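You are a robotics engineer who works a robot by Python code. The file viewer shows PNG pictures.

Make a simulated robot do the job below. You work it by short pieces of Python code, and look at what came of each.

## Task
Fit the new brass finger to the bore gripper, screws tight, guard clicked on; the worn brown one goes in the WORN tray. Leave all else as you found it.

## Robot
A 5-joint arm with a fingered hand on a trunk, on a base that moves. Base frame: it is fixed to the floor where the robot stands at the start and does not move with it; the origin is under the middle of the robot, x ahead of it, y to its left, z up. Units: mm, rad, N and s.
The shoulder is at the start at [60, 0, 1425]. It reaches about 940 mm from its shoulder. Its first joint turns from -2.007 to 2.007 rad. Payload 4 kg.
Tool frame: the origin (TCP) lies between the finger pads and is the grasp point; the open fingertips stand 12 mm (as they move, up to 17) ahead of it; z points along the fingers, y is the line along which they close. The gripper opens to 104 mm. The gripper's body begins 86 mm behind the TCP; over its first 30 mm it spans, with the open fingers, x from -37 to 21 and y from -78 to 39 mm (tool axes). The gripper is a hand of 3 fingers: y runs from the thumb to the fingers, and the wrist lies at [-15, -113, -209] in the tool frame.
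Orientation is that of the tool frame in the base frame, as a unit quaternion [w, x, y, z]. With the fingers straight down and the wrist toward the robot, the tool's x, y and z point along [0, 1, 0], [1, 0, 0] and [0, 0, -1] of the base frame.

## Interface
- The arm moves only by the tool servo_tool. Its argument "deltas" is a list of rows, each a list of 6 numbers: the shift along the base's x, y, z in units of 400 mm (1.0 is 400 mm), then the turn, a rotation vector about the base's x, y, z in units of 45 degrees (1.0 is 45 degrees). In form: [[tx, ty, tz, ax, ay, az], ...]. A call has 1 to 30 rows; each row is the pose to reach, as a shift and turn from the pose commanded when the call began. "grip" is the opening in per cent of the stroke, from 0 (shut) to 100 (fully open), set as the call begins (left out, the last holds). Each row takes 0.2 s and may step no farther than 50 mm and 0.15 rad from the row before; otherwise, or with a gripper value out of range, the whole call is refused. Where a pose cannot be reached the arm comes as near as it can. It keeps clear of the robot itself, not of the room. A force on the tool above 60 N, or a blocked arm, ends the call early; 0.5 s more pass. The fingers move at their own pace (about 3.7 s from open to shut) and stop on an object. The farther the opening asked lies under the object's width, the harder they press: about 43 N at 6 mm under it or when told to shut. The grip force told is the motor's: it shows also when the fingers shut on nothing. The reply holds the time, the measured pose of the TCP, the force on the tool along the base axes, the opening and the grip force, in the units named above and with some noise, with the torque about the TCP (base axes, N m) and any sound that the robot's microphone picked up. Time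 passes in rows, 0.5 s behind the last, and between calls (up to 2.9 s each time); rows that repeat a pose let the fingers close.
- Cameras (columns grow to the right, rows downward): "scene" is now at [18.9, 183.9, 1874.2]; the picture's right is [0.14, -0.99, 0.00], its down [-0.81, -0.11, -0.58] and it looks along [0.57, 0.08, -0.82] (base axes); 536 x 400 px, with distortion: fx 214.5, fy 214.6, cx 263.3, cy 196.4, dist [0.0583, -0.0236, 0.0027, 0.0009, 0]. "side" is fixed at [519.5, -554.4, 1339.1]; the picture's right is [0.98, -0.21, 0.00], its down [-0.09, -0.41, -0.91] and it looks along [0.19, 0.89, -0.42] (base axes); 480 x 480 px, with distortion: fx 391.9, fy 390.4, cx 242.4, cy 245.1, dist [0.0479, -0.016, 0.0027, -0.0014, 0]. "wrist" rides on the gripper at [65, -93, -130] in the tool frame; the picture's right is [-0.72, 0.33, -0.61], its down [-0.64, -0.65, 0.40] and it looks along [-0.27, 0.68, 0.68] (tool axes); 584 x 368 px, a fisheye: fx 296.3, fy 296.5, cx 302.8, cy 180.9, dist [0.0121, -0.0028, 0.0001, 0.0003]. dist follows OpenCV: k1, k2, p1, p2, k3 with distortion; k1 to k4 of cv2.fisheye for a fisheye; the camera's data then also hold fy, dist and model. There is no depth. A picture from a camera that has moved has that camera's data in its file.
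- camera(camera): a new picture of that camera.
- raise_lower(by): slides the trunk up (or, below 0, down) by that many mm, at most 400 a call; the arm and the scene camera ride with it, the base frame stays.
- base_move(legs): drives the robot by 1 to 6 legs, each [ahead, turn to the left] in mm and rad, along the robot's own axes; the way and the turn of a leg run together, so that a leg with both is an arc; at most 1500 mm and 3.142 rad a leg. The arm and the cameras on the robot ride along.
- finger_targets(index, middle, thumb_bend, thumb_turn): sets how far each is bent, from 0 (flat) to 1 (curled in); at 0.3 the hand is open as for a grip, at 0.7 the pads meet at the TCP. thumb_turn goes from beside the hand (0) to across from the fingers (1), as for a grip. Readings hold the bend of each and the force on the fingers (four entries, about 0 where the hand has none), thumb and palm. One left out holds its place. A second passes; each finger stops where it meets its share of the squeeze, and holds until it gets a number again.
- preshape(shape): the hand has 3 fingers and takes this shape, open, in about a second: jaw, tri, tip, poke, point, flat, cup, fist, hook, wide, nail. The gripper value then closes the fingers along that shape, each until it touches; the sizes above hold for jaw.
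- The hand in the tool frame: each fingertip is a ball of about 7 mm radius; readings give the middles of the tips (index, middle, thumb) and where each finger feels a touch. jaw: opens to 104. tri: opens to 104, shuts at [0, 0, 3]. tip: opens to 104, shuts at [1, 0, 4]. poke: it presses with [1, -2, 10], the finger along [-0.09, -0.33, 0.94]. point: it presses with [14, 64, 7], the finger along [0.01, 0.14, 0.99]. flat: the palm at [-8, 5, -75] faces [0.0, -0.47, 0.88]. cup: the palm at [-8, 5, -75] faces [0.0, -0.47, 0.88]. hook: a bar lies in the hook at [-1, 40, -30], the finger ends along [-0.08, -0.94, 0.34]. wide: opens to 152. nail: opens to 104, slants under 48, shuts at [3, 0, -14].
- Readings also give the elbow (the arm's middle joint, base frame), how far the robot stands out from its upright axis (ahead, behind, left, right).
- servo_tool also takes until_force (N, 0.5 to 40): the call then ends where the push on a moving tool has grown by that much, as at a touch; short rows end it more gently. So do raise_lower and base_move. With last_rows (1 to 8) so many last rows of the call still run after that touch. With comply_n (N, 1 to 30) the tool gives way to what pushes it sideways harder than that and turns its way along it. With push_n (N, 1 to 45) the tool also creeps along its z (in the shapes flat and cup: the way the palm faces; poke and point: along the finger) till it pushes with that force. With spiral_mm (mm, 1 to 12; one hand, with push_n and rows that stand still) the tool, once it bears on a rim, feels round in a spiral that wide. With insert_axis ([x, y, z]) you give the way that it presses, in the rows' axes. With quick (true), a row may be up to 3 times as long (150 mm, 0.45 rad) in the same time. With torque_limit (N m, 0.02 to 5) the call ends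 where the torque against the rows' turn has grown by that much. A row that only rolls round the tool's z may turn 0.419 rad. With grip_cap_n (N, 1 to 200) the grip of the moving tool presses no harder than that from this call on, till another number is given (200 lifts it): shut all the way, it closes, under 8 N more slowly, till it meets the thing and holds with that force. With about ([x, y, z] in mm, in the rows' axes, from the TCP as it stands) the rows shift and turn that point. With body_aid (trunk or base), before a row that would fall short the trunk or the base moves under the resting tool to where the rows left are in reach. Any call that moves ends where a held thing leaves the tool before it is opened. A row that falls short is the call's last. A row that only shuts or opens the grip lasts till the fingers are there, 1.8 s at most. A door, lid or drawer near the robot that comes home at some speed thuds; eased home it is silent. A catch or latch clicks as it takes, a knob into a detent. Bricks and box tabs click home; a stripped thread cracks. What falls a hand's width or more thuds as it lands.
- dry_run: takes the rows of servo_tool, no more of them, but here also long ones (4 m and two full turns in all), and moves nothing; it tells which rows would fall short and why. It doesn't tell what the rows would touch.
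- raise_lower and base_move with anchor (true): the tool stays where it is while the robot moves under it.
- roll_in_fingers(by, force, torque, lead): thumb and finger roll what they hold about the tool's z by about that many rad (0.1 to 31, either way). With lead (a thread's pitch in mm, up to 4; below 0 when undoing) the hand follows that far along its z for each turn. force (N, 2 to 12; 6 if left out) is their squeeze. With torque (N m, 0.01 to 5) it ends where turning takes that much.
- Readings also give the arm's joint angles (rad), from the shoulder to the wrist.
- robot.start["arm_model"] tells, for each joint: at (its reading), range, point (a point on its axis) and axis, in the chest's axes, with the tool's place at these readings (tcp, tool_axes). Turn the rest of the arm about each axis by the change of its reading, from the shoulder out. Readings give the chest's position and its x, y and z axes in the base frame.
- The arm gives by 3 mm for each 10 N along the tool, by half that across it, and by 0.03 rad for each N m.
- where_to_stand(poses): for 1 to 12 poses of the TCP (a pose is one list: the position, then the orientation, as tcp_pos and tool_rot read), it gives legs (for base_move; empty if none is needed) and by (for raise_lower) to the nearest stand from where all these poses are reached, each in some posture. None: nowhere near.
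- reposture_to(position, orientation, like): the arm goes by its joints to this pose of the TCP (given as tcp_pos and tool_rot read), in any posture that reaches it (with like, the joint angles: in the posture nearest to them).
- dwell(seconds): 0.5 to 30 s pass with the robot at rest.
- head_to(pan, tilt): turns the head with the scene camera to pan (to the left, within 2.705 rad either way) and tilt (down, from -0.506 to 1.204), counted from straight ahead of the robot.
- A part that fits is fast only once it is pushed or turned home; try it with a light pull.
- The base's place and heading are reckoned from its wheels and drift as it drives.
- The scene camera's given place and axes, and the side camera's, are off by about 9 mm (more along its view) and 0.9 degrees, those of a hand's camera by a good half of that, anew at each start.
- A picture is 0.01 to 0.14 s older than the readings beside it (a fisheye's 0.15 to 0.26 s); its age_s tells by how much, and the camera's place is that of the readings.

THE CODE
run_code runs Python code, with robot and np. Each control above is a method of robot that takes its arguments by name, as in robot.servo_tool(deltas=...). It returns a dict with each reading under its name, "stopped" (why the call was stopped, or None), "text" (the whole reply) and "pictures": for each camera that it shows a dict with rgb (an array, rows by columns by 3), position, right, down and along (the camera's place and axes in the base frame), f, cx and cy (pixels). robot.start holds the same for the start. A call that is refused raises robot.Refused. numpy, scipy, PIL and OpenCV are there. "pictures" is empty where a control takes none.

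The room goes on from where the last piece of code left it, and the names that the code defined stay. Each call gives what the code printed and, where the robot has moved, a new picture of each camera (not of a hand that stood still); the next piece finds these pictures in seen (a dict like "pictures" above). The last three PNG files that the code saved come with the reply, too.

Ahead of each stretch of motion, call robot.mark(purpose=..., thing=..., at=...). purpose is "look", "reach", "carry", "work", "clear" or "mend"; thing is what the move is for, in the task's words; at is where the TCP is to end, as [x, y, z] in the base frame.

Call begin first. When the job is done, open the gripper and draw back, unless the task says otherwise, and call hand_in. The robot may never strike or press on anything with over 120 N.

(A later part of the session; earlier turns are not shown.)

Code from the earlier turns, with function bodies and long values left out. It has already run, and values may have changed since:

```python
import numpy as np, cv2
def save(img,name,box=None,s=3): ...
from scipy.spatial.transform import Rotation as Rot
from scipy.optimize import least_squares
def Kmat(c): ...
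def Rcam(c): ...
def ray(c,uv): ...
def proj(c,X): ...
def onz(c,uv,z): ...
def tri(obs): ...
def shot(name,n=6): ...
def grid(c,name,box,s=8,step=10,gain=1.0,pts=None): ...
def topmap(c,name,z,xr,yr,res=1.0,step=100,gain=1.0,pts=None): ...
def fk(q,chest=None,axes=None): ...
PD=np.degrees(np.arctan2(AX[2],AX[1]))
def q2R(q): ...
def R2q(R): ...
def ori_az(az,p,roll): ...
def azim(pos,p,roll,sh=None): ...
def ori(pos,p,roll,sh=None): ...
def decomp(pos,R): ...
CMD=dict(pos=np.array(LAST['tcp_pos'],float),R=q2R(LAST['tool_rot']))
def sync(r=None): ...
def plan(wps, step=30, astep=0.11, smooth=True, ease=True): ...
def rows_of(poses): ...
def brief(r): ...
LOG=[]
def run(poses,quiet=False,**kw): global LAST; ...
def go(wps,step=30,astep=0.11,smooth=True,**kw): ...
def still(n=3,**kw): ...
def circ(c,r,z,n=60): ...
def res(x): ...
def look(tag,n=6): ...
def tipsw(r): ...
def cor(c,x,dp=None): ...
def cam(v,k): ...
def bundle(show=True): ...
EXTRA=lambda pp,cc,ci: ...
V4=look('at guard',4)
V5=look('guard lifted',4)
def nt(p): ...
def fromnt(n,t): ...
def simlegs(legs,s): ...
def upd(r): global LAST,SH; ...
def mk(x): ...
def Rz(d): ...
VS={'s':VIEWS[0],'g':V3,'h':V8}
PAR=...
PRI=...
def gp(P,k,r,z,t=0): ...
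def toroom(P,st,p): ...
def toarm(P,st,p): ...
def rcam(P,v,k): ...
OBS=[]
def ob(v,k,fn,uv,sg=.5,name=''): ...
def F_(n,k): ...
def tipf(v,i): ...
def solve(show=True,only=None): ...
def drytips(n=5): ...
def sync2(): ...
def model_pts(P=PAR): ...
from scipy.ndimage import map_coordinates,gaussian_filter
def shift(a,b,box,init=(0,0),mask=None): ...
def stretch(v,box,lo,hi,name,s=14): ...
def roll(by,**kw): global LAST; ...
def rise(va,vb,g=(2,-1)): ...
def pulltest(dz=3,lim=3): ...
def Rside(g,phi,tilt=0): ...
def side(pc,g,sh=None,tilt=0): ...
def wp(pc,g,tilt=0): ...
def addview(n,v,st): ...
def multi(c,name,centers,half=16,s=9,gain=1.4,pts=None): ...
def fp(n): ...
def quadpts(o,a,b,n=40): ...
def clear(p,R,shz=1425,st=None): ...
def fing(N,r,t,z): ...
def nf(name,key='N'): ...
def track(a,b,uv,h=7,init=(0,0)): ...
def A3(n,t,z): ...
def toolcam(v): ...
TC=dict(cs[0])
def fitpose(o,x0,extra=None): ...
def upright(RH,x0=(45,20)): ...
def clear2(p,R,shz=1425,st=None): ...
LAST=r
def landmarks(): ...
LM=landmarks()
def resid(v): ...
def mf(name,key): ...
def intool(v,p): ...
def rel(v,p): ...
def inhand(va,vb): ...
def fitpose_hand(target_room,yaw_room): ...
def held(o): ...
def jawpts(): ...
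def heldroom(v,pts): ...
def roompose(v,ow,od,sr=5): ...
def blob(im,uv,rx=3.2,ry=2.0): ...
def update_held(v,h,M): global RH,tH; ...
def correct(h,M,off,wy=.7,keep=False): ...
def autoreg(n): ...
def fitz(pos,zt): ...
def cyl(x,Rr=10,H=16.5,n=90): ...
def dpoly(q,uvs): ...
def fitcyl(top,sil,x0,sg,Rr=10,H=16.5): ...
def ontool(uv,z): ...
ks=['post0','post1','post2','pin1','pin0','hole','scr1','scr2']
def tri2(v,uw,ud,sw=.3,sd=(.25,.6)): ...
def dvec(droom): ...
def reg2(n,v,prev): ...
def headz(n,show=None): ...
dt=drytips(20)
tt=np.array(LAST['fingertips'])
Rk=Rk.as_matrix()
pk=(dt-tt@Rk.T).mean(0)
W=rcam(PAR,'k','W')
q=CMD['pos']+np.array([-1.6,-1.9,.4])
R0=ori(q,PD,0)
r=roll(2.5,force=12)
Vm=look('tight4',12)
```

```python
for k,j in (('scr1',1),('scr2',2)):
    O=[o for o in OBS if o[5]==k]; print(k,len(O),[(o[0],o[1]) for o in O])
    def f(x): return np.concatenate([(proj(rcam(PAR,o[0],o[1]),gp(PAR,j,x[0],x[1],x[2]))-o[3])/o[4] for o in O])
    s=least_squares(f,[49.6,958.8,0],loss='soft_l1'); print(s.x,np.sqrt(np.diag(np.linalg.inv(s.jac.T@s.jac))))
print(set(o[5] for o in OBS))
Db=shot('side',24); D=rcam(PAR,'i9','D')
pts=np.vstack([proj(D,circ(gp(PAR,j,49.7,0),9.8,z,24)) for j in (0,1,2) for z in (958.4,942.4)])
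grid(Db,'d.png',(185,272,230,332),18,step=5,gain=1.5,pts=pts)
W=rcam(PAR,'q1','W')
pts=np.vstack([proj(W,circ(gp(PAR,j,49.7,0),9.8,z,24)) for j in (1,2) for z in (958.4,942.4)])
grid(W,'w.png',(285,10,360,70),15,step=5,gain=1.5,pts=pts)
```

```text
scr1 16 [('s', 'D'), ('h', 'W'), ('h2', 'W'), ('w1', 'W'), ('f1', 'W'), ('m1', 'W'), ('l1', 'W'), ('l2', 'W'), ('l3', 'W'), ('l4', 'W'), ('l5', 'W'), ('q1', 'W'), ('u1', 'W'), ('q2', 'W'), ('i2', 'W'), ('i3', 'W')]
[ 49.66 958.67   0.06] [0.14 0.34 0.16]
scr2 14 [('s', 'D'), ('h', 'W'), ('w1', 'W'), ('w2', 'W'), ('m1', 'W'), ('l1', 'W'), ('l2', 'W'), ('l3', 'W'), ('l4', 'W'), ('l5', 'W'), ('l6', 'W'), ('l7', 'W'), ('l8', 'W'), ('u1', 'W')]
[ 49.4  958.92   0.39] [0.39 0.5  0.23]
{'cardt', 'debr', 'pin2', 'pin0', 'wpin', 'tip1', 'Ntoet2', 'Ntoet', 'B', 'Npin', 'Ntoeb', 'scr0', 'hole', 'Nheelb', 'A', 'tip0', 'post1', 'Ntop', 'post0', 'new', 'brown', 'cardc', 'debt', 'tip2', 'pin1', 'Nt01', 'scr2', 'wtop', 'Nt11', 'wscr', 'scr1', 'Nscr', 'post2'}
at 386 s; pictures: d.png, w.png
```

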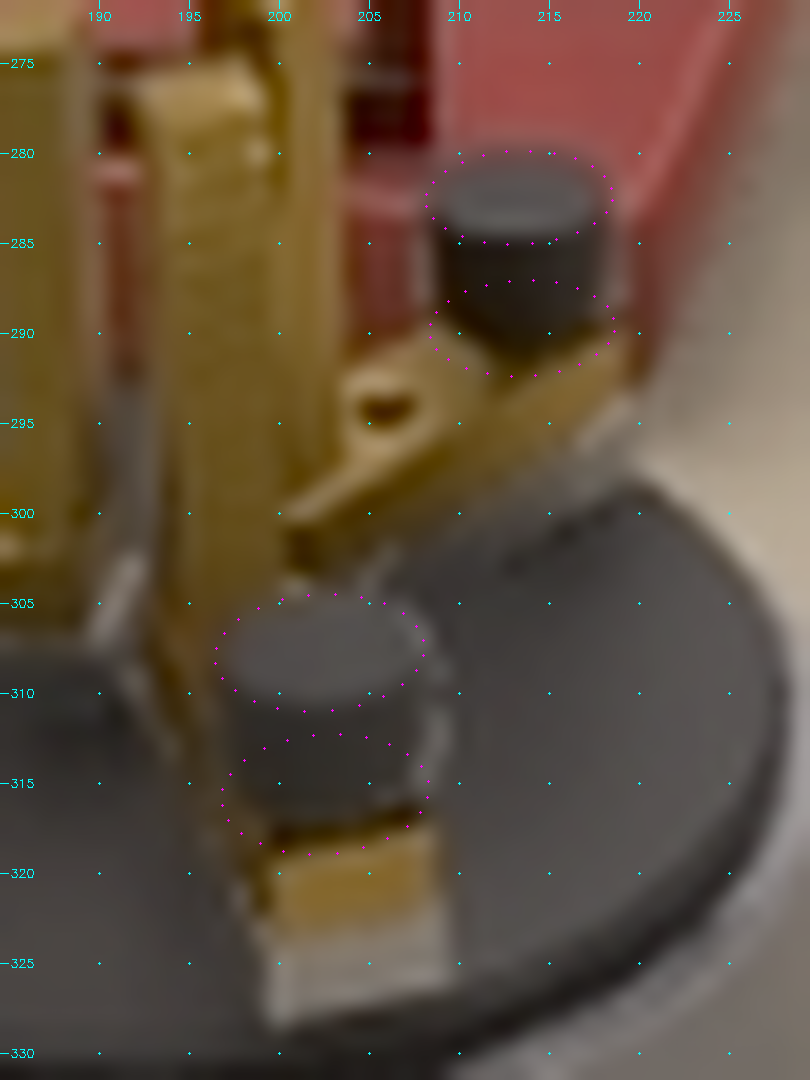

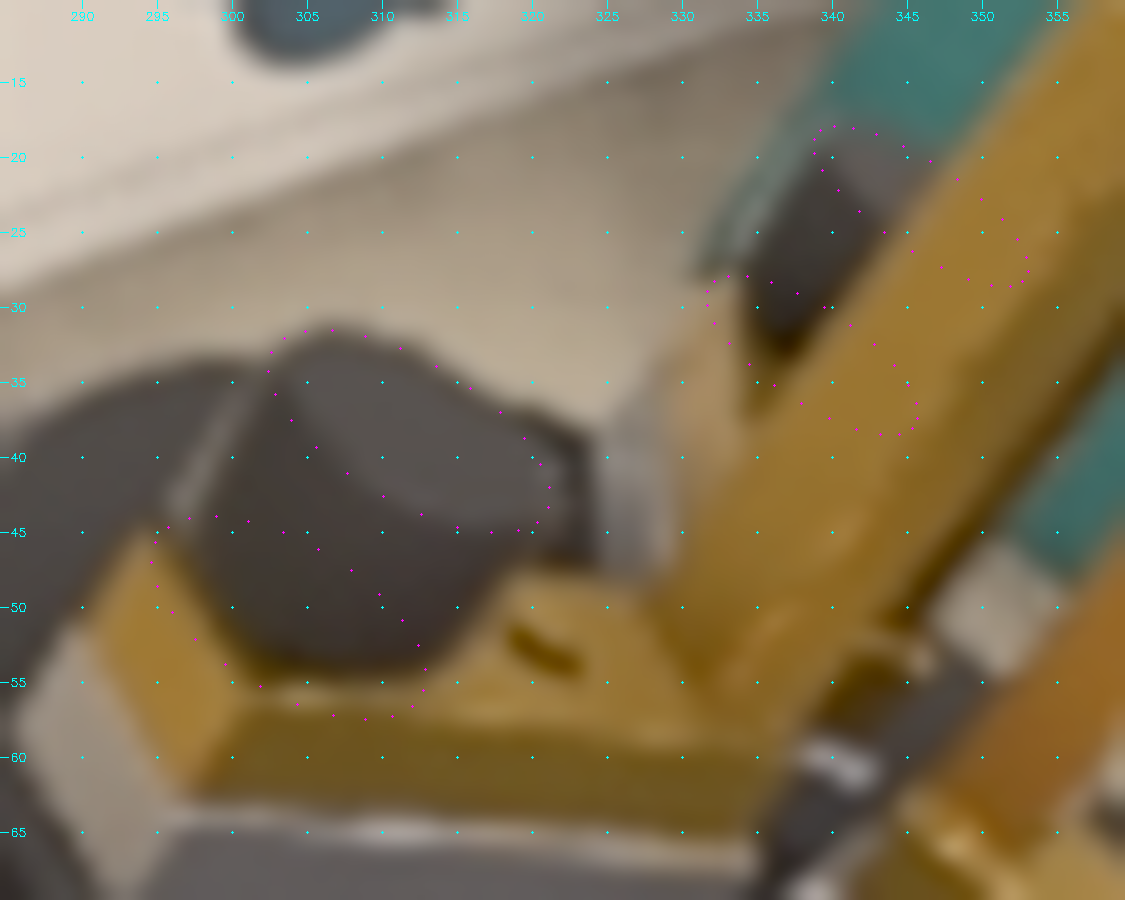

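```python
pG=toarm(PAR,5,[638.5,424,923.8]); print(pG)
W=rcam(PAR,'q1','W'); D=rcam(PAR,'q1','D')
print(onz(D,(208.6,231.2),927.5))
grid(W,'w.png',(0,300,200,368),6,pts=proj(W,circ([638.5,424],66.5,912.5,90)))
grid(Db,'d.png',(178,220,240,265),16,step=5,pts=np.vstack([proj(D,circ([638.5,424],66.5,912.5,60)),proj(D,circ([638.5,424],29,927.5,40))]))
p0=CMD['pos'].copy()
P=plan([(p0+[-3,0,85],PD,0),(np.r_[pG[:2]+[-25,-60],1035],PD,0),(np.r_[pG[:2],985],PD,0)],step=36)
print(len(P),robot.dry_run(deltas=rows_of(P+[(pG,ori(pG,PD,0))]))['text'][:400])
for p,R in P+[(pG,ori(pG,PD,0))]: print(np.round(p),clear2(p,R))
print(robot.start['arm_model'])
```

```text
[652.44 401.53 923.8 ]
[635.95 421.14 927.5 ]
14 every row is in reach
fingertips at the last pose, as now bent (base frame): [[658.0, 385.0, 920.0], [644.0, 402.0, 975.0], [646.0, 421.0, 921.0]]
[524.  59. 974.] ({'bore': (185, 'cam'), 'deb': (181, 'pip'), 'wall': (460, 'cam'), 'grip': (14, 'pip')}, 584)
[ 523.   60. 1008.] ({'bore': (201, 'cam'), 'deb': (199, 'pip'), 'wall': (461, 'cam'), 'grip': (28, 'pip')}, 569)
[ 529.   77. 1035.] ({'bore': (213, 'cam'), 'deb': (213, 'pip'), 'wall': (463, 'cam'), 'grip': (46, 'pip')}, 543)
[ 541.  109. 1040.] ({'bore': (217, 'cam'), 'deb': (215, 'pip'), 'wall': (465, 'cam'), 'grip': (51, 'pip')}, 512)
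[ 553.  141. 1040.] ({'bore': (216, 'pip'), 'deb': (219, 'pip'), 'wall': (468, 'cam'), 'grip': (62, 'pip')}, 482)
[ 565.  174. 1039.] ({'bore': (200, 'pip'), 'deb': (226, 'pip'), 'wall': (471, 'cam'), 'grip': (82, 'pip')}, 453)
[ 577.  206. 1038.] ({'bore': (189, 'pip'), 'deb': (239, 'pip'), 'wall': (474, 'cam'), 'grip': (108, 'pip')}, 424)
[ 589.  238. 1037.] ({'bore': (183, 'pip'), 'deb': (255, 'pip'), 'wall': (478, 'cam'), 'grip': (121, 'pip')}, 397)
[ 601.  270. 1037.] ({'bore': (183, 'pip'), 'deb': (274, 'pip'), 'wall': (482, 'cam'), 'grip': (112, 'pip')}, 370)
[ 613.  303. 1035.] ({'bore': (188, 'pip'), 'deb': (296, 'pip'), 'wall': (487, 'cam'), 'grip': (110, 'pip')}, 345)
[ 625.  334. 1030.] ({'bore': (193, 'pip'), 'deb': (318, 'pip'), 'wall': (486, 'knuckles'), 'grip': (111, 'pip')}, 324)
[ 637.  363. 1016.] ({'bore': (193, 'pip'), 'deb': (338, 'pip'), 'wall': (485, 'knuckles'), 'grip': (111, 'pip')}, 312)
[647. 389. 995.] ({'bore': (188, 'pip'), 'deb': (354, 'pip'), 'wall': (483, 'knuckles'), 'grip': (115, 'pip')}, 310)
[652. 402. 985.] ({'bore': (186, 'pip'), 'deb': (363, 'pip'), 'wall': (482, 'knuckles'), 'grip': (120, 'pip')}, 311)
[652. 402. 924.] ({'bore': (155, 'pip'), 'deb': (348, 'pip'), 'wall': (482, 'knuckles'), 'grip': (96, 'pip')}, 359)
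{'at': [-0.02688, 1.70536, 0.0, 2.30453, 0.0, -2.0101, 0.04328], 'range': [[-1.95477, 1.95477], [-0.31416, 2.70526], [0.0, 0.0], [0.03491, 2.56563], [0.0, 0.0], [-2.00713, 2.00713], [-3.00197, 3.00197]], 'point': [[60.0, -0.1, -99.9], [60.0, -0.1, 0.1], [160.8, 2.6, -13.6], [391.1, 8.8, -82.5], [328.7, 7.1, -184.4], [144.7, 2.2, -340.2], [208.3, 3.9, -369.3]], 'axis': [[0.0, 0.0001, -1.0], [-0.0268, 0.9996, 0.0001], [0.0, 0.0, 0.0], [-0.0268, 0.9996, 0.0001], [0.0, 0.0, 0.0], [-0.0268, 0.9996, 0.0001], [0.909, 0.0244, -0.4161]], 'slides': [False, False, False, False, False, False, False], 'tcp': [343.8, 24.1, -469.6], 'tool_axes': [[-0.0088, 0.9992, 0.0394], [0.8798, -0.011, 0.4752], [0.4752, 0.0388, -0.879]]}
at 386 s; pictures: scene, wrist, side, w.png, d.png
```

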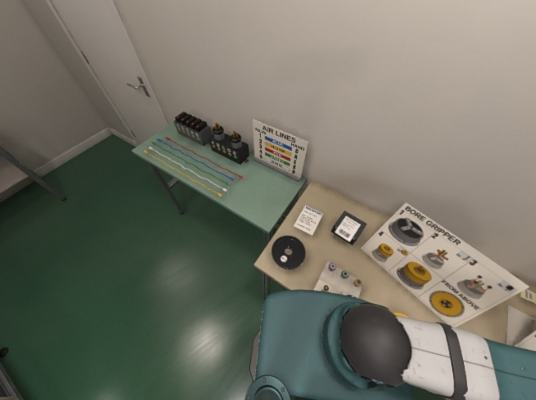

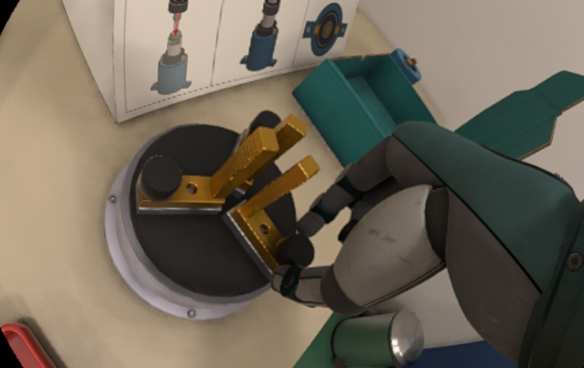

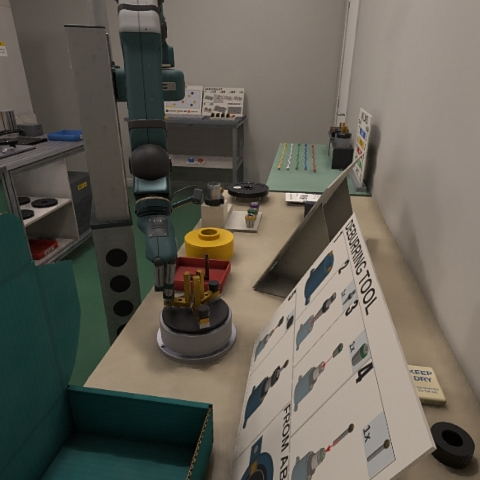

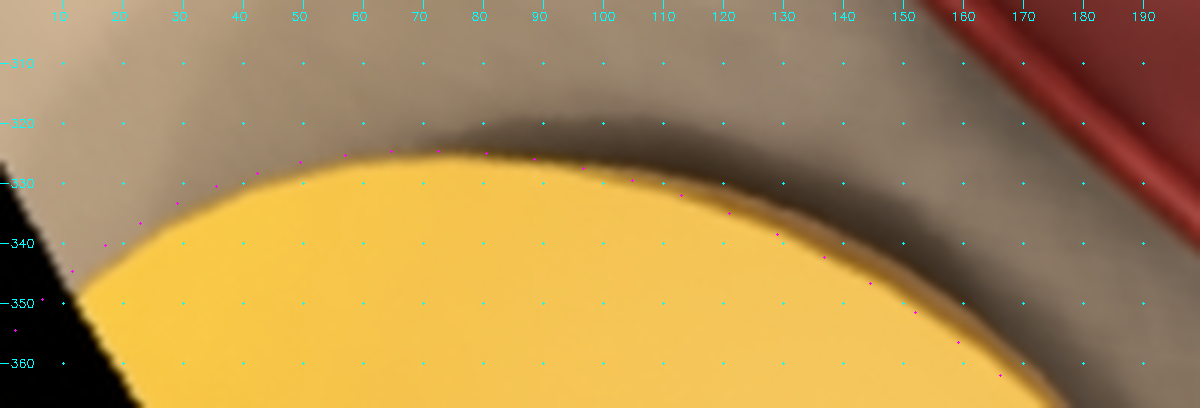

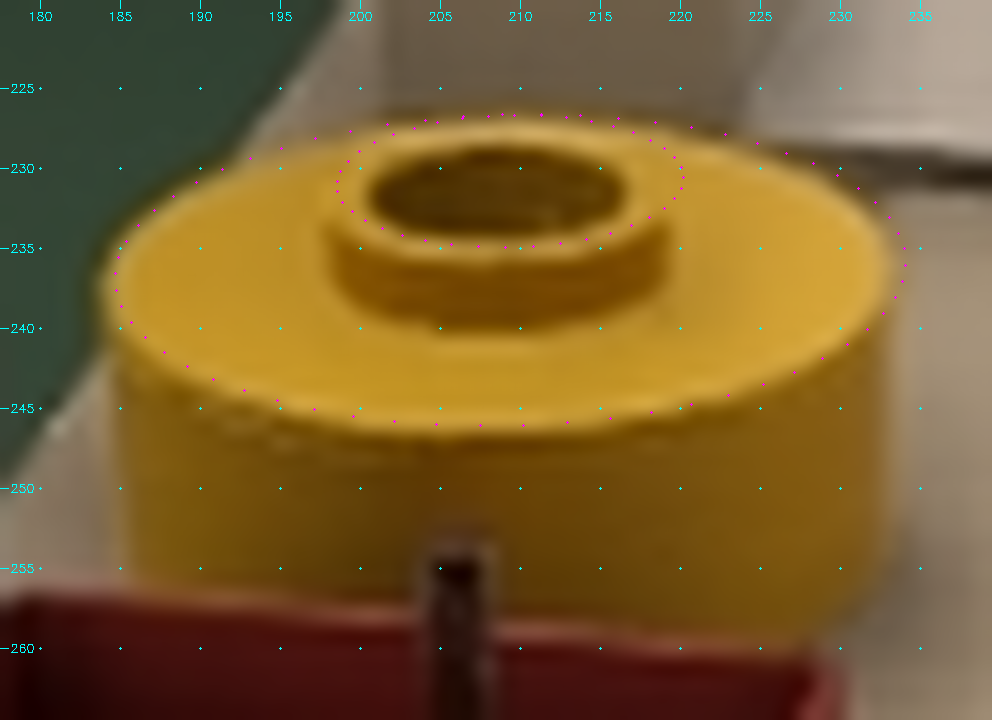

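```python
pG=toarm(PAR,5,[635.3,422,923.8]); p0=CMD['pos'].copy()
robot.mark(purpose='clear',thing='thumb screw',at=[float(p0[0]-2),float(p0[1]),1010.])
r=run([(p0+[-z/30,0,z],ori(p0+[-z/30,0,z],PD,0)) for z in (5,16,32,52)],grip=80,quiet=True)
robot.mark(purpose='reach',thing='guard',at=[float(x) for x in np.round(pG)])
r=go([(p0+[0,20,82],PD,0),(np.r_[pG[:2]+[-25,-60],1010],PD,0),(np.r_[pG[:2],966],PD,0)],step=38)
r=robot.preshape(shape='jaw'); LAST=r; LOG.append(r); brief(r)
Vq=look('guard_hover',8); addview('g1',Vq,5); PRI['dvg1']=(0,3)
W=rcam(PAR,'g1','W')
grid(W,'w.png',(140,130,400,368),4,gain=1.2,pts=np.vstack([proj(W,circ([635.3,422],66.5,912.5,60)),proj(W,circ([635.3,422],29,927.5,40))]))
grid(Vq['D'],'d.png',(150,262,235,335),12,gain=1.5,pts=np.vstack([proj(D,circ(gp(PAR,j,49.7,0),9.8,z,24)) for j in (0,1,2) for z in (958.4,)]))
```

```text
t 390.0 stop None tcp [647.7, 395.8, 967.0] az,p,roll [-73.2  52.8  -0.2] F [-0.4, 0.3, 0.7] T [0.01, -0.02, -0.01] w 81.7 gf 0.0
   bend [0.38, 0.93, 0.39, 0.99] ff [0.0, 0.0, 0.1, 0.1, 0.1, 0.0] tips [[0.2, 48.2, 3.3], [-8.9, -4.0, -47.0], [0.0, -50.2, 3.3]]
    {"joints allow a turn about the tool's z of": [0.0, 0.0], 'stops so far': 1}
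t 390.9 stop None tcp [649.0, 397.3, 966.4] az,p,roll [-72.8  53.    0.3] F [-0.2, -0.2, 0.1] T [0.0, -0.02, 0.02] w 95.3 gf 0.0
   bend [0.3, 0.37, 0.33, 0.97] ff [0.0, 0.0, 0.0, 0.1, 0.0, 0.1] tips [[6.2, 58.8, 2.8], [-9.7, 49.8, 4.5], [0.4, -59.3, 1.3]]
    {'stops so far': 1}
at 391 s; pictures: scene, wrist, side, w.png, d.png
```

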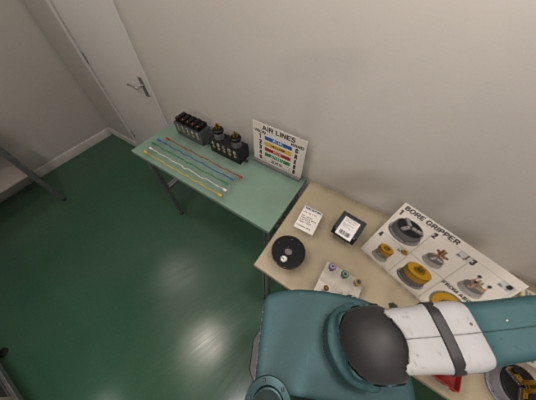

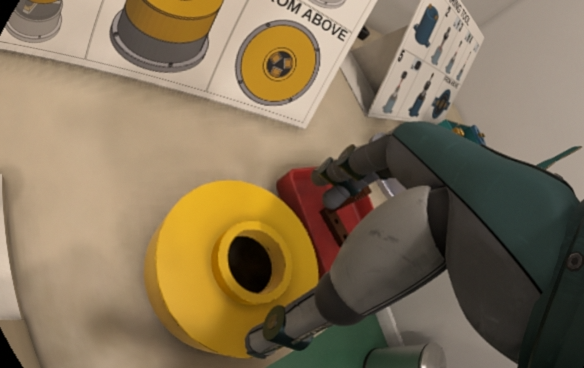

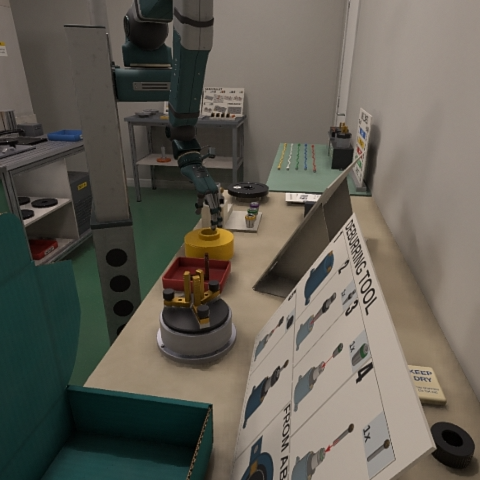

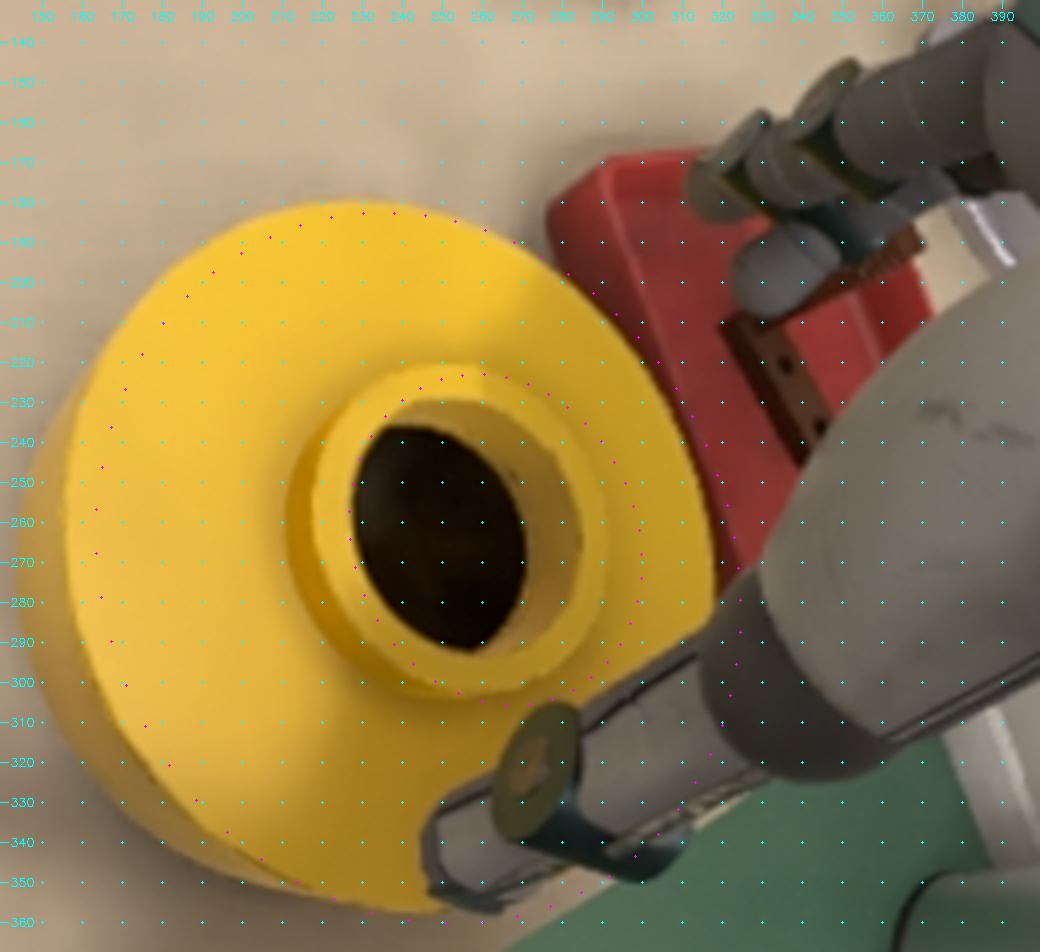

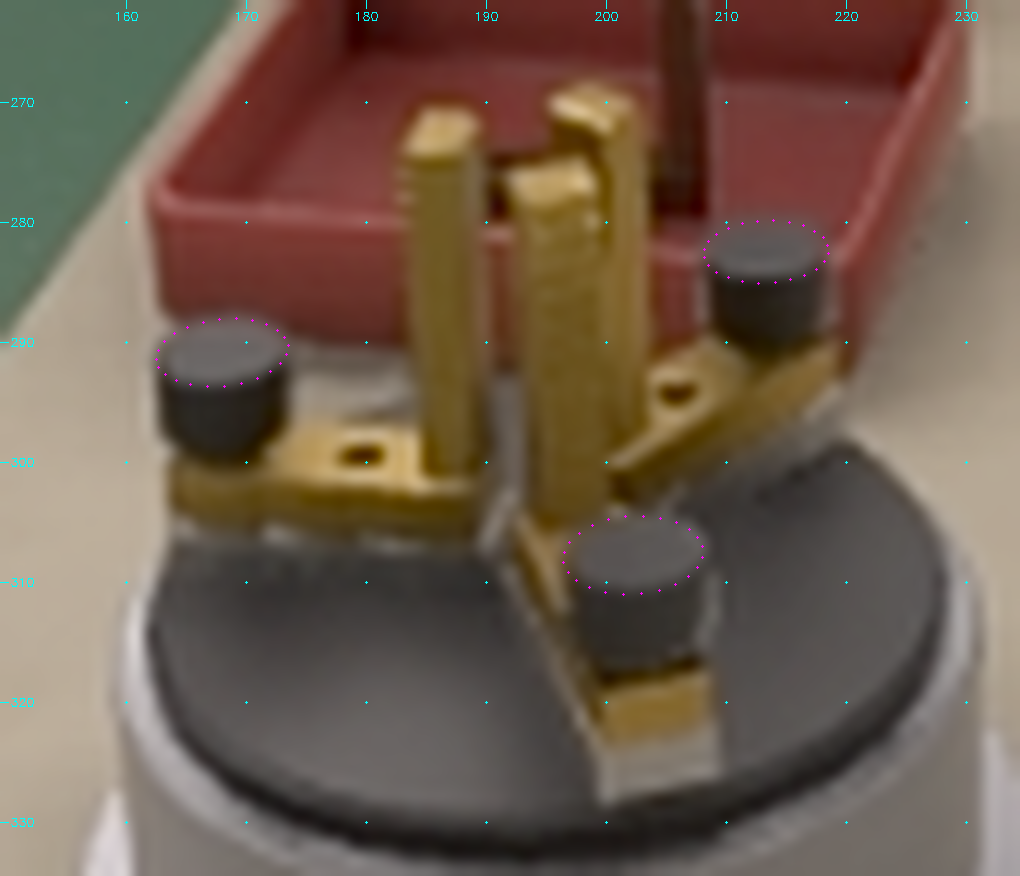

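```python
RIM=[(155.7,255),(162.5,222),(180,198.3),(205,184.3),(232,179.8),(258,184.8),(280,198),(300,220),(313,247),(318,275),(160,289),(175,320),(200,342)]
COL=[(217.5,256),(222,238),(238,224),(255,220.5),(275,229),(287,246),(291.5,268),(285,291),(262,302.5),(240,295),(223,276)]
INN=[(227.5,255),(232,240),(253,229),(275,239),(285,265),(280,284),(260,293.5),(237,281)]
def ring(x,r,dz,n=120):
    T,_,a=cyl(x,r,0,n); return T+a*dz
def fitg(RIM,COL,INN,x0,sg=(5,5,3,.01,.01)):
    def f(x):
        o=[(x[:5]-x0)/np.array(sg),[(x[5]-28.7)/.5,(x[6]-22)/2]]
        for U_,r_,dz in ((RIM,66.5,15),(COL,x[5],0),(INN,x[6],0)):
            if len(U_): o.append(dpoly(proj(TC,ring(x,r_,dz)),U_)/.5)
        return np.concatenate(o)
    s=least_squares(f,np.r_[x0,28.7,22],loss='soft_l1'); return s.x,s.fun
xg,fr=fitg(RIM,COL,INN,np.array([4,-2,42,0,0.])); print(xg,np.degrees(xg[3:5]),np.round(fr,1))
for z in (39,41,43): print(z,fitg(RIM,COL,INN,np.array([4,-2,z,0,0.]),(5,5,.05,.01,.01))[0])
print(proj(W,[PAR['p_wpin'],PAR['p_cardc']]))
grid(W,'w.png',(285,105,365,245),7,gain=1.5,pts=proj(W,[PAR['p_wpin'],PAR['p_cardc']]))
tw=toroom(PAR,5,tipsw(Vq['r'])); grid(Vq['D'],'d.png',(180,200,240,250),16,step=5,gain=1.5,pts=proj(D,tw))
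print(V4['r']['tcp_pos'],V4['r']['fingertips'],V5['r']['tcp_pos'],V5['r']['fingertips'],V5['r'].get('touch'))
grid(V5['W'],'w2.png',(140,130,400,368),4,gain=1.2)
```

```text
[ 4.43 -2.43 40.67  0.    0.   28.75 22.57] [0.05 0.25] [ 0.1 -0.1 -0.4  0.1  0.4  0.1  0.3  0.3 -1.9 -0.9  1.6  0.5 -1.3 -1.  -0.4  0.3  0.3  0.4 -0.6  2.2 -2.2 -1.5  1.9  0.2 -0.8  1.   1.3 -1.7 -0.4  2.1  0.2
 -0.  -0.3  0.9 -0.1  0.4 -1.7 -0.6  1.4]
39 [ 4.82 -3.11 39.01  0.   -0.01 28.61 22.46]
41 [ 4.35 -2.3  41.    0.    0.01 28.77 22.59]
43 [ 3.84 -1.56 42.99  0.    0.02 28.96 22.74]
[[338.76 222.53]
 [307.48 130.81]]
[566.5, 64.5, 977.5] [[6.0, 48.5, 3.4], [-10.7, 49.1, 3.7], [-1.1, -47.8, 2.7]] [564.6, 65.0, 998.8] [[5.4, 28.9, 4.3], [-11.2, 29.9, 4.1], [-1.2, -34.2, 3.2]] [[4.8, 25.6, 4.2], [-10.3, 26.0, 4.0], [-0.4, -30.7, 3.2]]
at 391 s; pictures: w.png, d.png, w2.png
```

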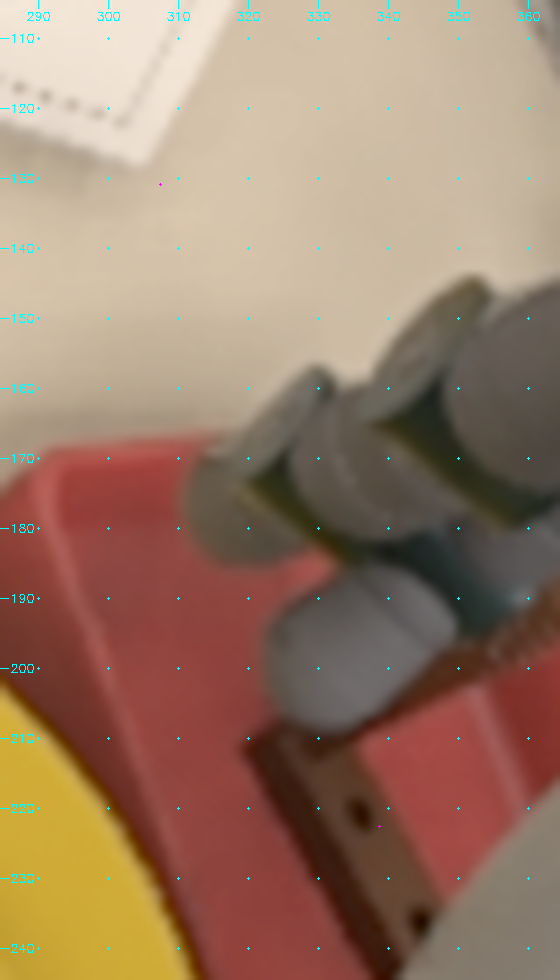

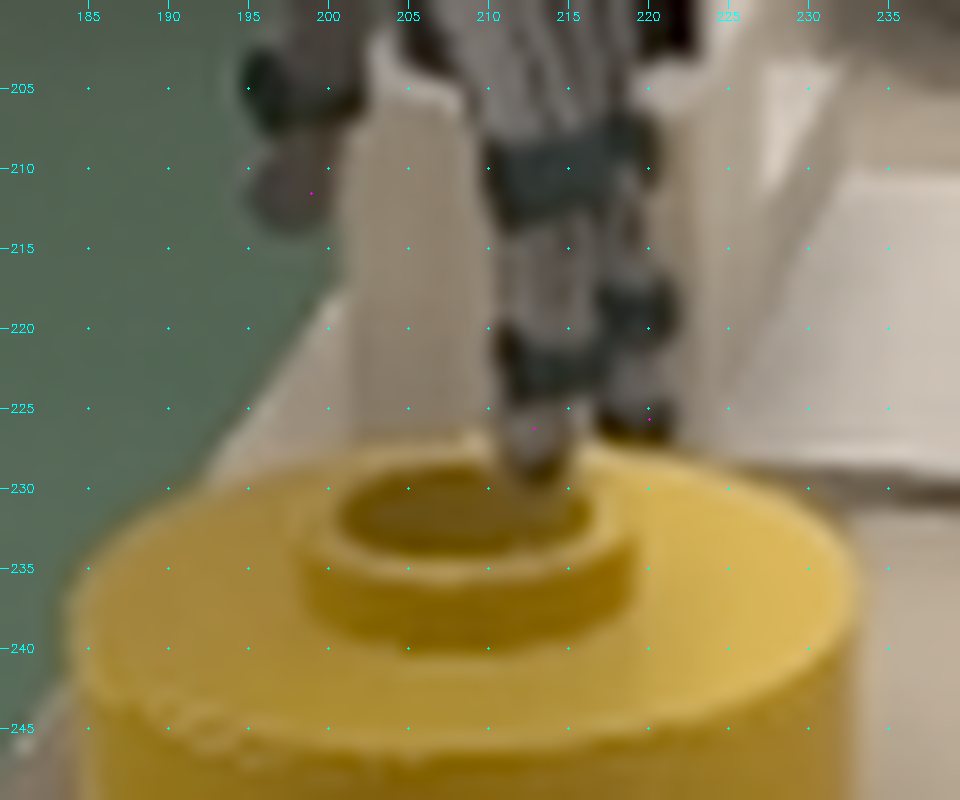

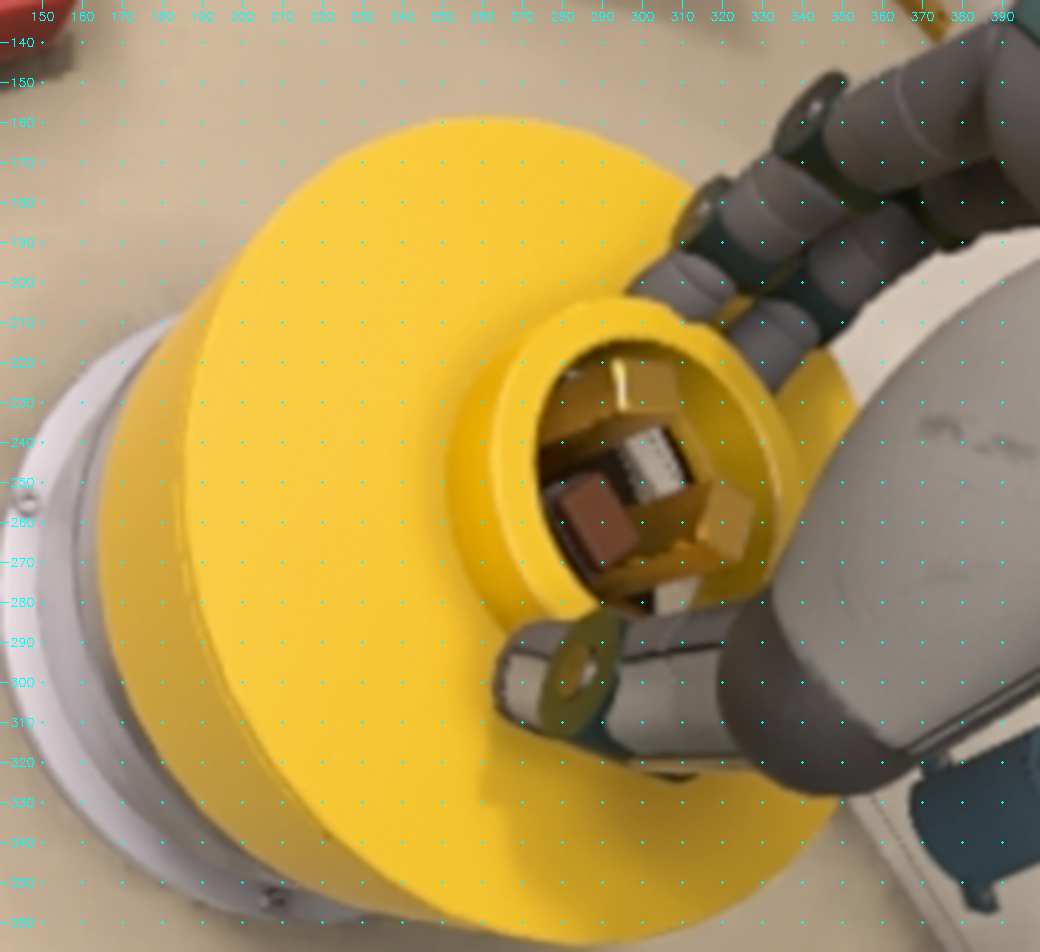

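```python
tg=CMD['pos']+CMD['R']@np.array([5.2,-1.6,43.2]); print(tg)
R0=ori(tg,PD,0)
r=go([(tg+[0,0,16],PD,0),(tg,PD,0)],step=8,grip=80,until_force=3)
if r['stopped']: CMD['R']=R0; sync2()
Vq2=look('guard_at',8); addview('g2',Vq2,5)
from scipy.ndimage import gaussian_filter
def edgefit(v,x,sg=(3,3,2,.015,.015),win=6):
    im=v['W']['rgb'].astype(float); x=np.array(x,float)
    for it in range(3):
        sets=[]
        for r_,dz,ok in ((66.5,15,lambda u,w:(u<300 and w<215) or (u<235 and w>275)or(w>345 and u<325 and w<364 and u>290)),(x[5],0,lambda u,w:u<275 and 225<w<275),(x[6],0,lambda u,w:u<328 and w<270)):
            q=proj(TC,ring(x,r_,dz,60)); t=np.roll(q,-1,0)-np.roll(q,1,0); nn=np.c_[t[:,1],-t[:,0]]/np.linalg.norm(t,axis=1)[:,None]; pts=[]
            w_=(win if r_>60 else min(win,4)) if it==0 else 2.5
            for p_,n_ in zip(q,nn):
                if not ok(*p_): continue
                s=np.arange(-w_,w_+.01,.2); z=np.array([map_coordinates(im[:,:,c],[p_[1]+s*n_[1],p_[0]+s*n_[0]],order=1,mode='nearest') for c in range(3)])
                g=gaussian_filter(np.linalg.norm(np.gradient(z,axis=1),axis=0),2.5); j=g.argmax()
                if 1<j<len(s)-2 and g[j]>.8: pts.append(p_+n_*s[j])
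            sets.append(pts)
        x,fr=fitg(*sets,x[:5],sg)
    return x,sets,np.round(np.sqrt(np.mean(fr[7:]**2))*.5,2)
x2,sets,rms=edgefit(Vq2,[-.8,-.8,-2.6,0,0,28.75,22.5]); print(x2,np.degrees(x2[3:5]),rms)
grid(Vq2['W'],'w.png',(140,130,400,368),4,gain=1.0,pts=np.vstack([proj(TC,ring(x2,66.5,15,60)),proj(TC,ring(x2,x2[5],0,40)),proj(TC,ring(x2,x2[6],0,40))]))
x5,_,rms=edgefit(V5,[-.8,-1.5,-2.6,0,0,28.75,22.5]); print('V5',x5,np.degrees(x5[3:5]),rms)
x4,_,rms=edgefit(V4,[-.8,-1.5,-2.6,0,0,28.75,22.5]); print('V4',x4,np.degrees(x4[3:5]),rms)
```

```text
[653.7  402.65 922.8 ]
t 393.4 stop None tcp [655.1, 403.8, 922.7] az,p,roll [-71.4  53.    0.6] F [0.0, 0.5, 0.0] T [0.03, 0.02, 0.02] w 83.9 gf 0.0
   bend [0.38, 0.38, 0.38, 0.98] ff [0.1, 0.2, 0.1, 0.1, 0.1, 0.0] tips [[6.1, 49.1, 4.0], [-11.7, 49.0, 3.7], [-0.3, -50.0, 2.6]]
    {"joints allow a turn about the tool's z of": [0.0, 0.0], 'stops so far': 1}
[-3.07  2.84 -0.28  0.02 -0.01 29.24 22.71] [ 1.16 -0.56] 0.39
V5 [-3.09 -0.7  -1.95  0.01 -0.   29.25 22.36] [ 0.4  -0.23] 0.33
V4 [-1.83 -1.58 -2.44 -0.    0.   29.43 22.52] [-0.01  0.04] 0.45
at 393 s; pictures: scene, wrist, side, w.png
```

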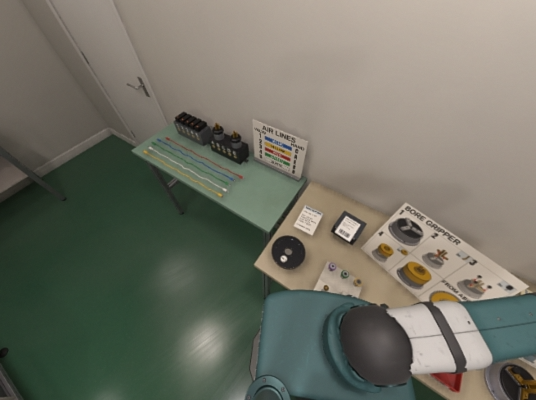

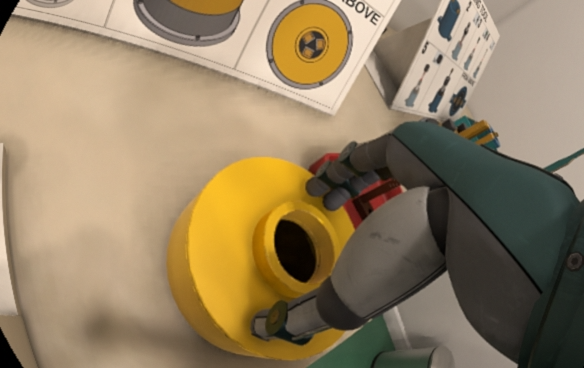

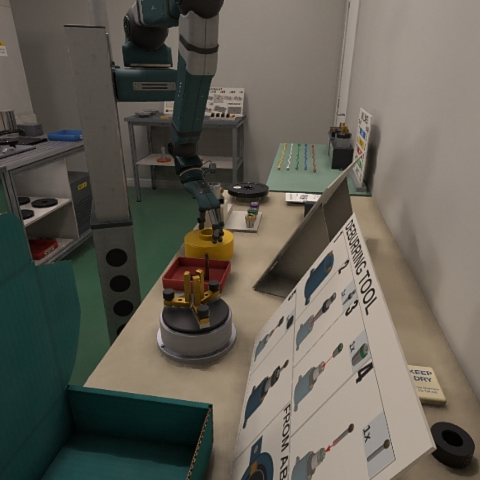

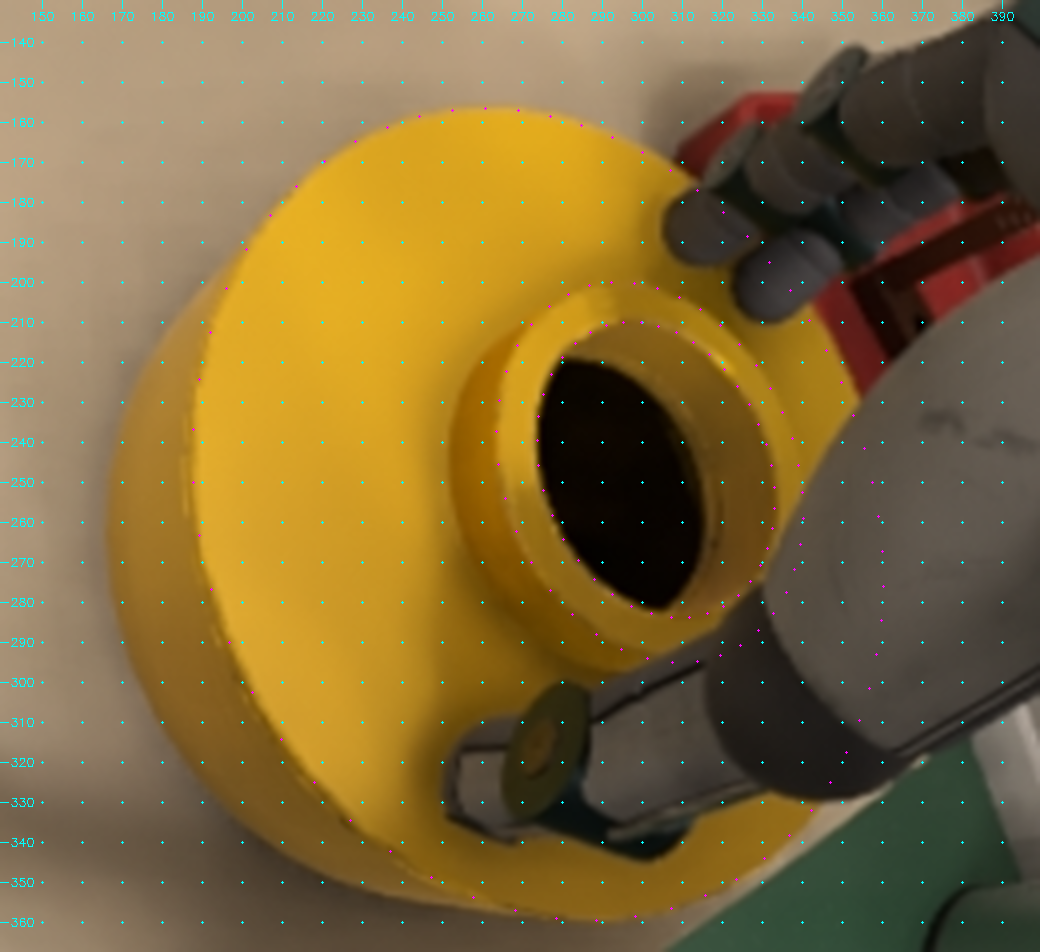

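```python
tg=CMD['pos']+CMD['R']@np.array([-.4,2.6,1.4]); R0=ori(tg,PD,0)
r=run([(tg,R0)]*8,grip=36,grip_cap_n=35)
Vq3=look('guard_grip',8)
x3,sets,rms=edgefit(Vq3,[-2.8,0,-1.8,0,0,29.2,22.5]); print(x3,np.degrees(x3[3:5]),rms)
pA=toarm(PAR,5,np.r_[PAR['G'][:2],977.5]); print(pA)
Rg=ori(pA,PD,0); pT=pA-Rg@np.r_[x3[:2],0]; print(pT)
p0=CMD['pos'].copy()
P=plan([(p0+[0,0,62],PD,0),(p0+[-6,-25,100],PD,0),(np.r_[pT[:2]+[35,150],1088],PD,0),(np.r_[pT[:2],1090],PD,0),(np.r_[pT[:2],1052],PD,0)],step=30)
print(len(P),robot.dry_run(deltas=rows_of(P))['text'][:200])
pw=toarm(PAR,5,PAR['p_wtop'])
for p,R in P: print(np.round(p),'skirt z',round(p[2]-63),'gap to worn post',round(np.linalg.norm((p-pw)[:2])-67-8),'to posts',round(np.linalg.norm((p-pA)[:2])-67-20),clear(p,R))
```

```text
t 395.1 stop None tcp [655.3, 401.5, 923.1] az,p,roll [-71.7  52.9   0.3] F [0.8, 0.4, 2.1] T [-0.03, -0.06, 0.08] w 41.9 gf 34.8
   bend [0.52, 0.52, 0.55, 1.0] ff [28.4, 9.9, 0.0, 0.0, 36.2, 0.1] tips [[5.0, 31.3, 3.9], [-12.6, 31.5, 3.4], [-1.3, -33.2, 3.2]]
    {'mean force': [-0.14, 0.26, 3.5], 'touch': [[5.2, 27.7, 5.3], [-9.7, 26.7, 2.6], [-0.4, -28.9, 3.1]], "joints allow a turn about the tool's z of": [0.0, 0.0], 'stops so far': 1}
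[-3.12  0.42 -2.33  0.01 -0.01 29.03 22.76] [ 0.85 -0.84] 0.51
[573.14  42.27 977.5 ]
[576.24  42.78 977.5 ]
18 every row is in reach
fingertips at the last pose, as now bent (base frame): [[582.0, 12.0, 1048.0], [565.0, 11.0, 1049.0], [575.0, 76.0, 1049.0]]
[654. 400. 936.] skirt z 873 gap to worn post 74 to posts 280 ({'bore': (159, 'pip'), 'deb': (349, 'pip'), 'wall': (480, 'knuckles')}, 351)
[654. 399. 964.] skirt z 901 gap to worn post 74 to posts 279 ({'bore': (173, 'pip'), 'deb': (355, 'pip'), 'wall': (480, 'knuckles')}, 329)
[653. 393. 991.] skirt z 928 gap to worn post 68 to posts 273 ({'bore': (185, 'pip'), 'deb': (357, 'pip'), 'wall': (479, 'knuckles')}, 312)
[ 649.  377. 1014.] skirt z 951 gap to worn post 51 to posts 256 ({'bore': (190, 'pip'), 'deb': (348, 'pip'), 'wall': (477, 'knuckles')}, 307)
[ 644.  353. 1028.] skirt z 965 gap to worn post 26 to posts 232 ({'bore': (188, 'pip'), 'deb': (330, 'pip'), 'wall': (474, 'knuckles')}, 314)
[ 638.  327. 1038.] skirt z 975 gap to worn post 0 to posts 206 ({'bore': (184, 'pip'), 'deb': (311, 'pip'), 'wall': (471, 'knuckles')}, 327)
[ 633.  301. 1048.] skirt z 985 gap to worn post -26 to posts 179 ({'bore': (179, 'pip'), 'deb': (293, 'pip'), 'wall': (467, 'knuckles')}, 343)
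[ 628.  275. 1058.] skirt z 995 gap to worn post -53 to posts 152 ({'bore': (174, 'pip'), 'deb': (275, 'pip'), 'wall': (463, 'knuckles')}, 360)
[ 623.  249. 1067.] skirt z 1004 gap to worn post -70 to posts 126 ({'bore': (172, 'pip'), 'deb': (259, 'pip'), 'wall': (459, 'knuckles')}, 379)
[ 617.  223. 1076.] skirt z 1013 gap to worn post -43 to posts 99 ({'bore': (172, 'pip'), 'deb': (245, 'pip'), 'wall': (453, 'cam')}, 399)
[ 612.  196. 1083.] skirt z 1020 gap to worn post -16 to posts 71 ({'bore': (175, 'pip'), 'deb': (231, 'pip'), 'wall': (446, 'cam')}, 420)
[ 605.  169. 1087.] skirt z 1024 gap to worn post 12 to posts 43 ({'bore': (181, 'pip'), 'deb': (218, 'pip'), 'wall': (440, 'cam')}, 444)
[ 599.  141. 1088.] skirt z 1025 gap to worn post 40 to posts 15 ({'bore': (189, 'pip'), 'deb': (207, 'pip'), 'wall': (434, 'cam')}, 470)
[ 593.  113. 1089.] skirt z 1026 gap to worn post 69 to posts -13 ({'bore': (200, 'pip'), 'deb': (198, 'pip'), 'wall': (429, 'cam')}, 495)
[ 586.   86. 1089.] skirt z 1026 gap to worn post 97 to posts -41 ({'bore': (204, 'cam'), 'deb': (193, 'pip'), 'wall': (423, 'cam')}, 521)
[ 580.   58. 1086.] skirt z 1023 gap to worn post 125 to posts -70 ({'bore': (197, 'cam'), 'deb': (188, 'pip'), 'wall': (418, 'cam')}, 548)
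[ 576.   43. 1066.] skirt z 1003 gap to worn post 141 to posts -84 ({'bore': (186, 'cam'), 'deb': (177, 'pip'), 'wall': (415, 'cam')}, 568)
[ 576.   43. 1052.] skirt z 989 gap to worn post 141 to posts -84 ({'bore': (180, 'cam'), 'deb': (170, 'pip'), 'wall': (415, 'cam')}, 572)
at 395 s; pictures: scene, wrist, side
```

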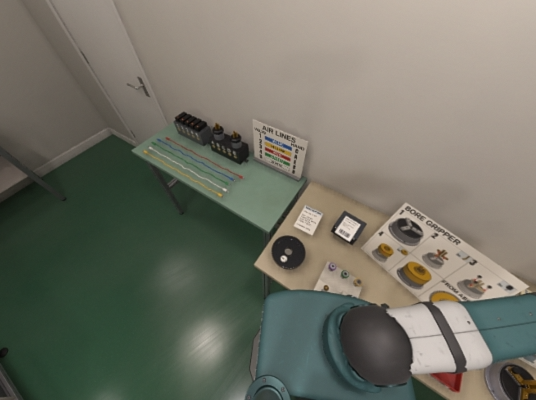

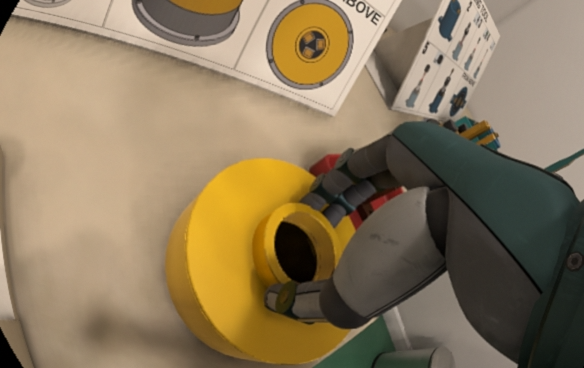

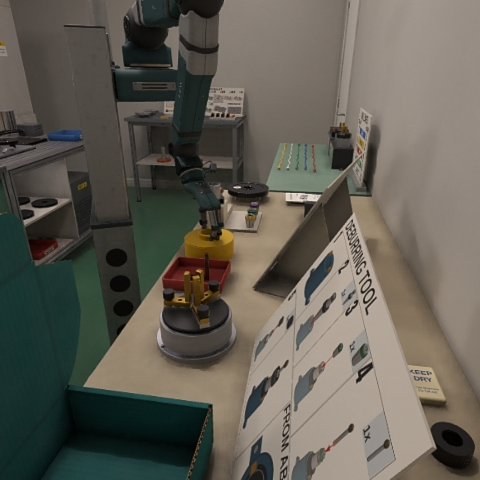

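```python
robot.mark(purpose='carry',thing='guard',at=[float(x) for x in np.round(pT)])
P=plan([(p0+[0,0,62],PD,0),(p0+[-6,-25,100],PD,0),(np.r_[pT[:2]+[35,150],1088],PD,0),(np.r_[pT[:2]+[0,1],1092],PD,0),(np.r_[pT[:2]+[0,1],1040],PD,0)],step=28)
P=[(p0+[0,0,4],CMD['R'].copy())]+P
r=run(P,grip_cap_n=29)
Vq4=look('guard_over',10); addview('g4',Vq4,5); PRI['dvg4']=(0,3)
x4_,sets,rms=edgefit(Vq4,x3); print(x4_,np.degrees(x4_[3:5]),rms)
W=rcam(PAR,'g4','W')
grid(W,'w.png',(60,100,400,368),3,gain=1.2,pts=np.vstack([proj(W,[LM[k](PAR) for k in ks])]))
grid(Vq4['D'],'d.png',(140,215,250,365),7,gain=1.4)
```

```text
t 399.5 stop None tcp [576.7, 40.5, 1040.2] az,p,roll [-88.1  52.9   0.1] F [0.2, 0.7, -1.2] T [0.0, -0.01, 0.01] w 41.9 gf 28.9
   bend [0.52, 0.52, 0.55, 1.0] ff [20.4, 8.8, 0.1, 0.1, 28.5, 0.1] tips [[6.6, 30.3, 3.6], [-10.6, 31.5, 4.6], [-0.5, -33.0, 2.9]]
    {'touch': [[6.1, 27.4, 4.2], [-9.3, 27.1, 4.5], [-0.2, -29.0, 2.1]], "joints allow a turn about the tool's z of": [0.0, 0.0], 'stops so far': 1}
[-2.34  0.29 -1.69  0.01  0.   29.13 22.4 ] [0.51 0.11] 0.6
at 400 s; pictures: scene, wrist, side, w.png, d.png
```

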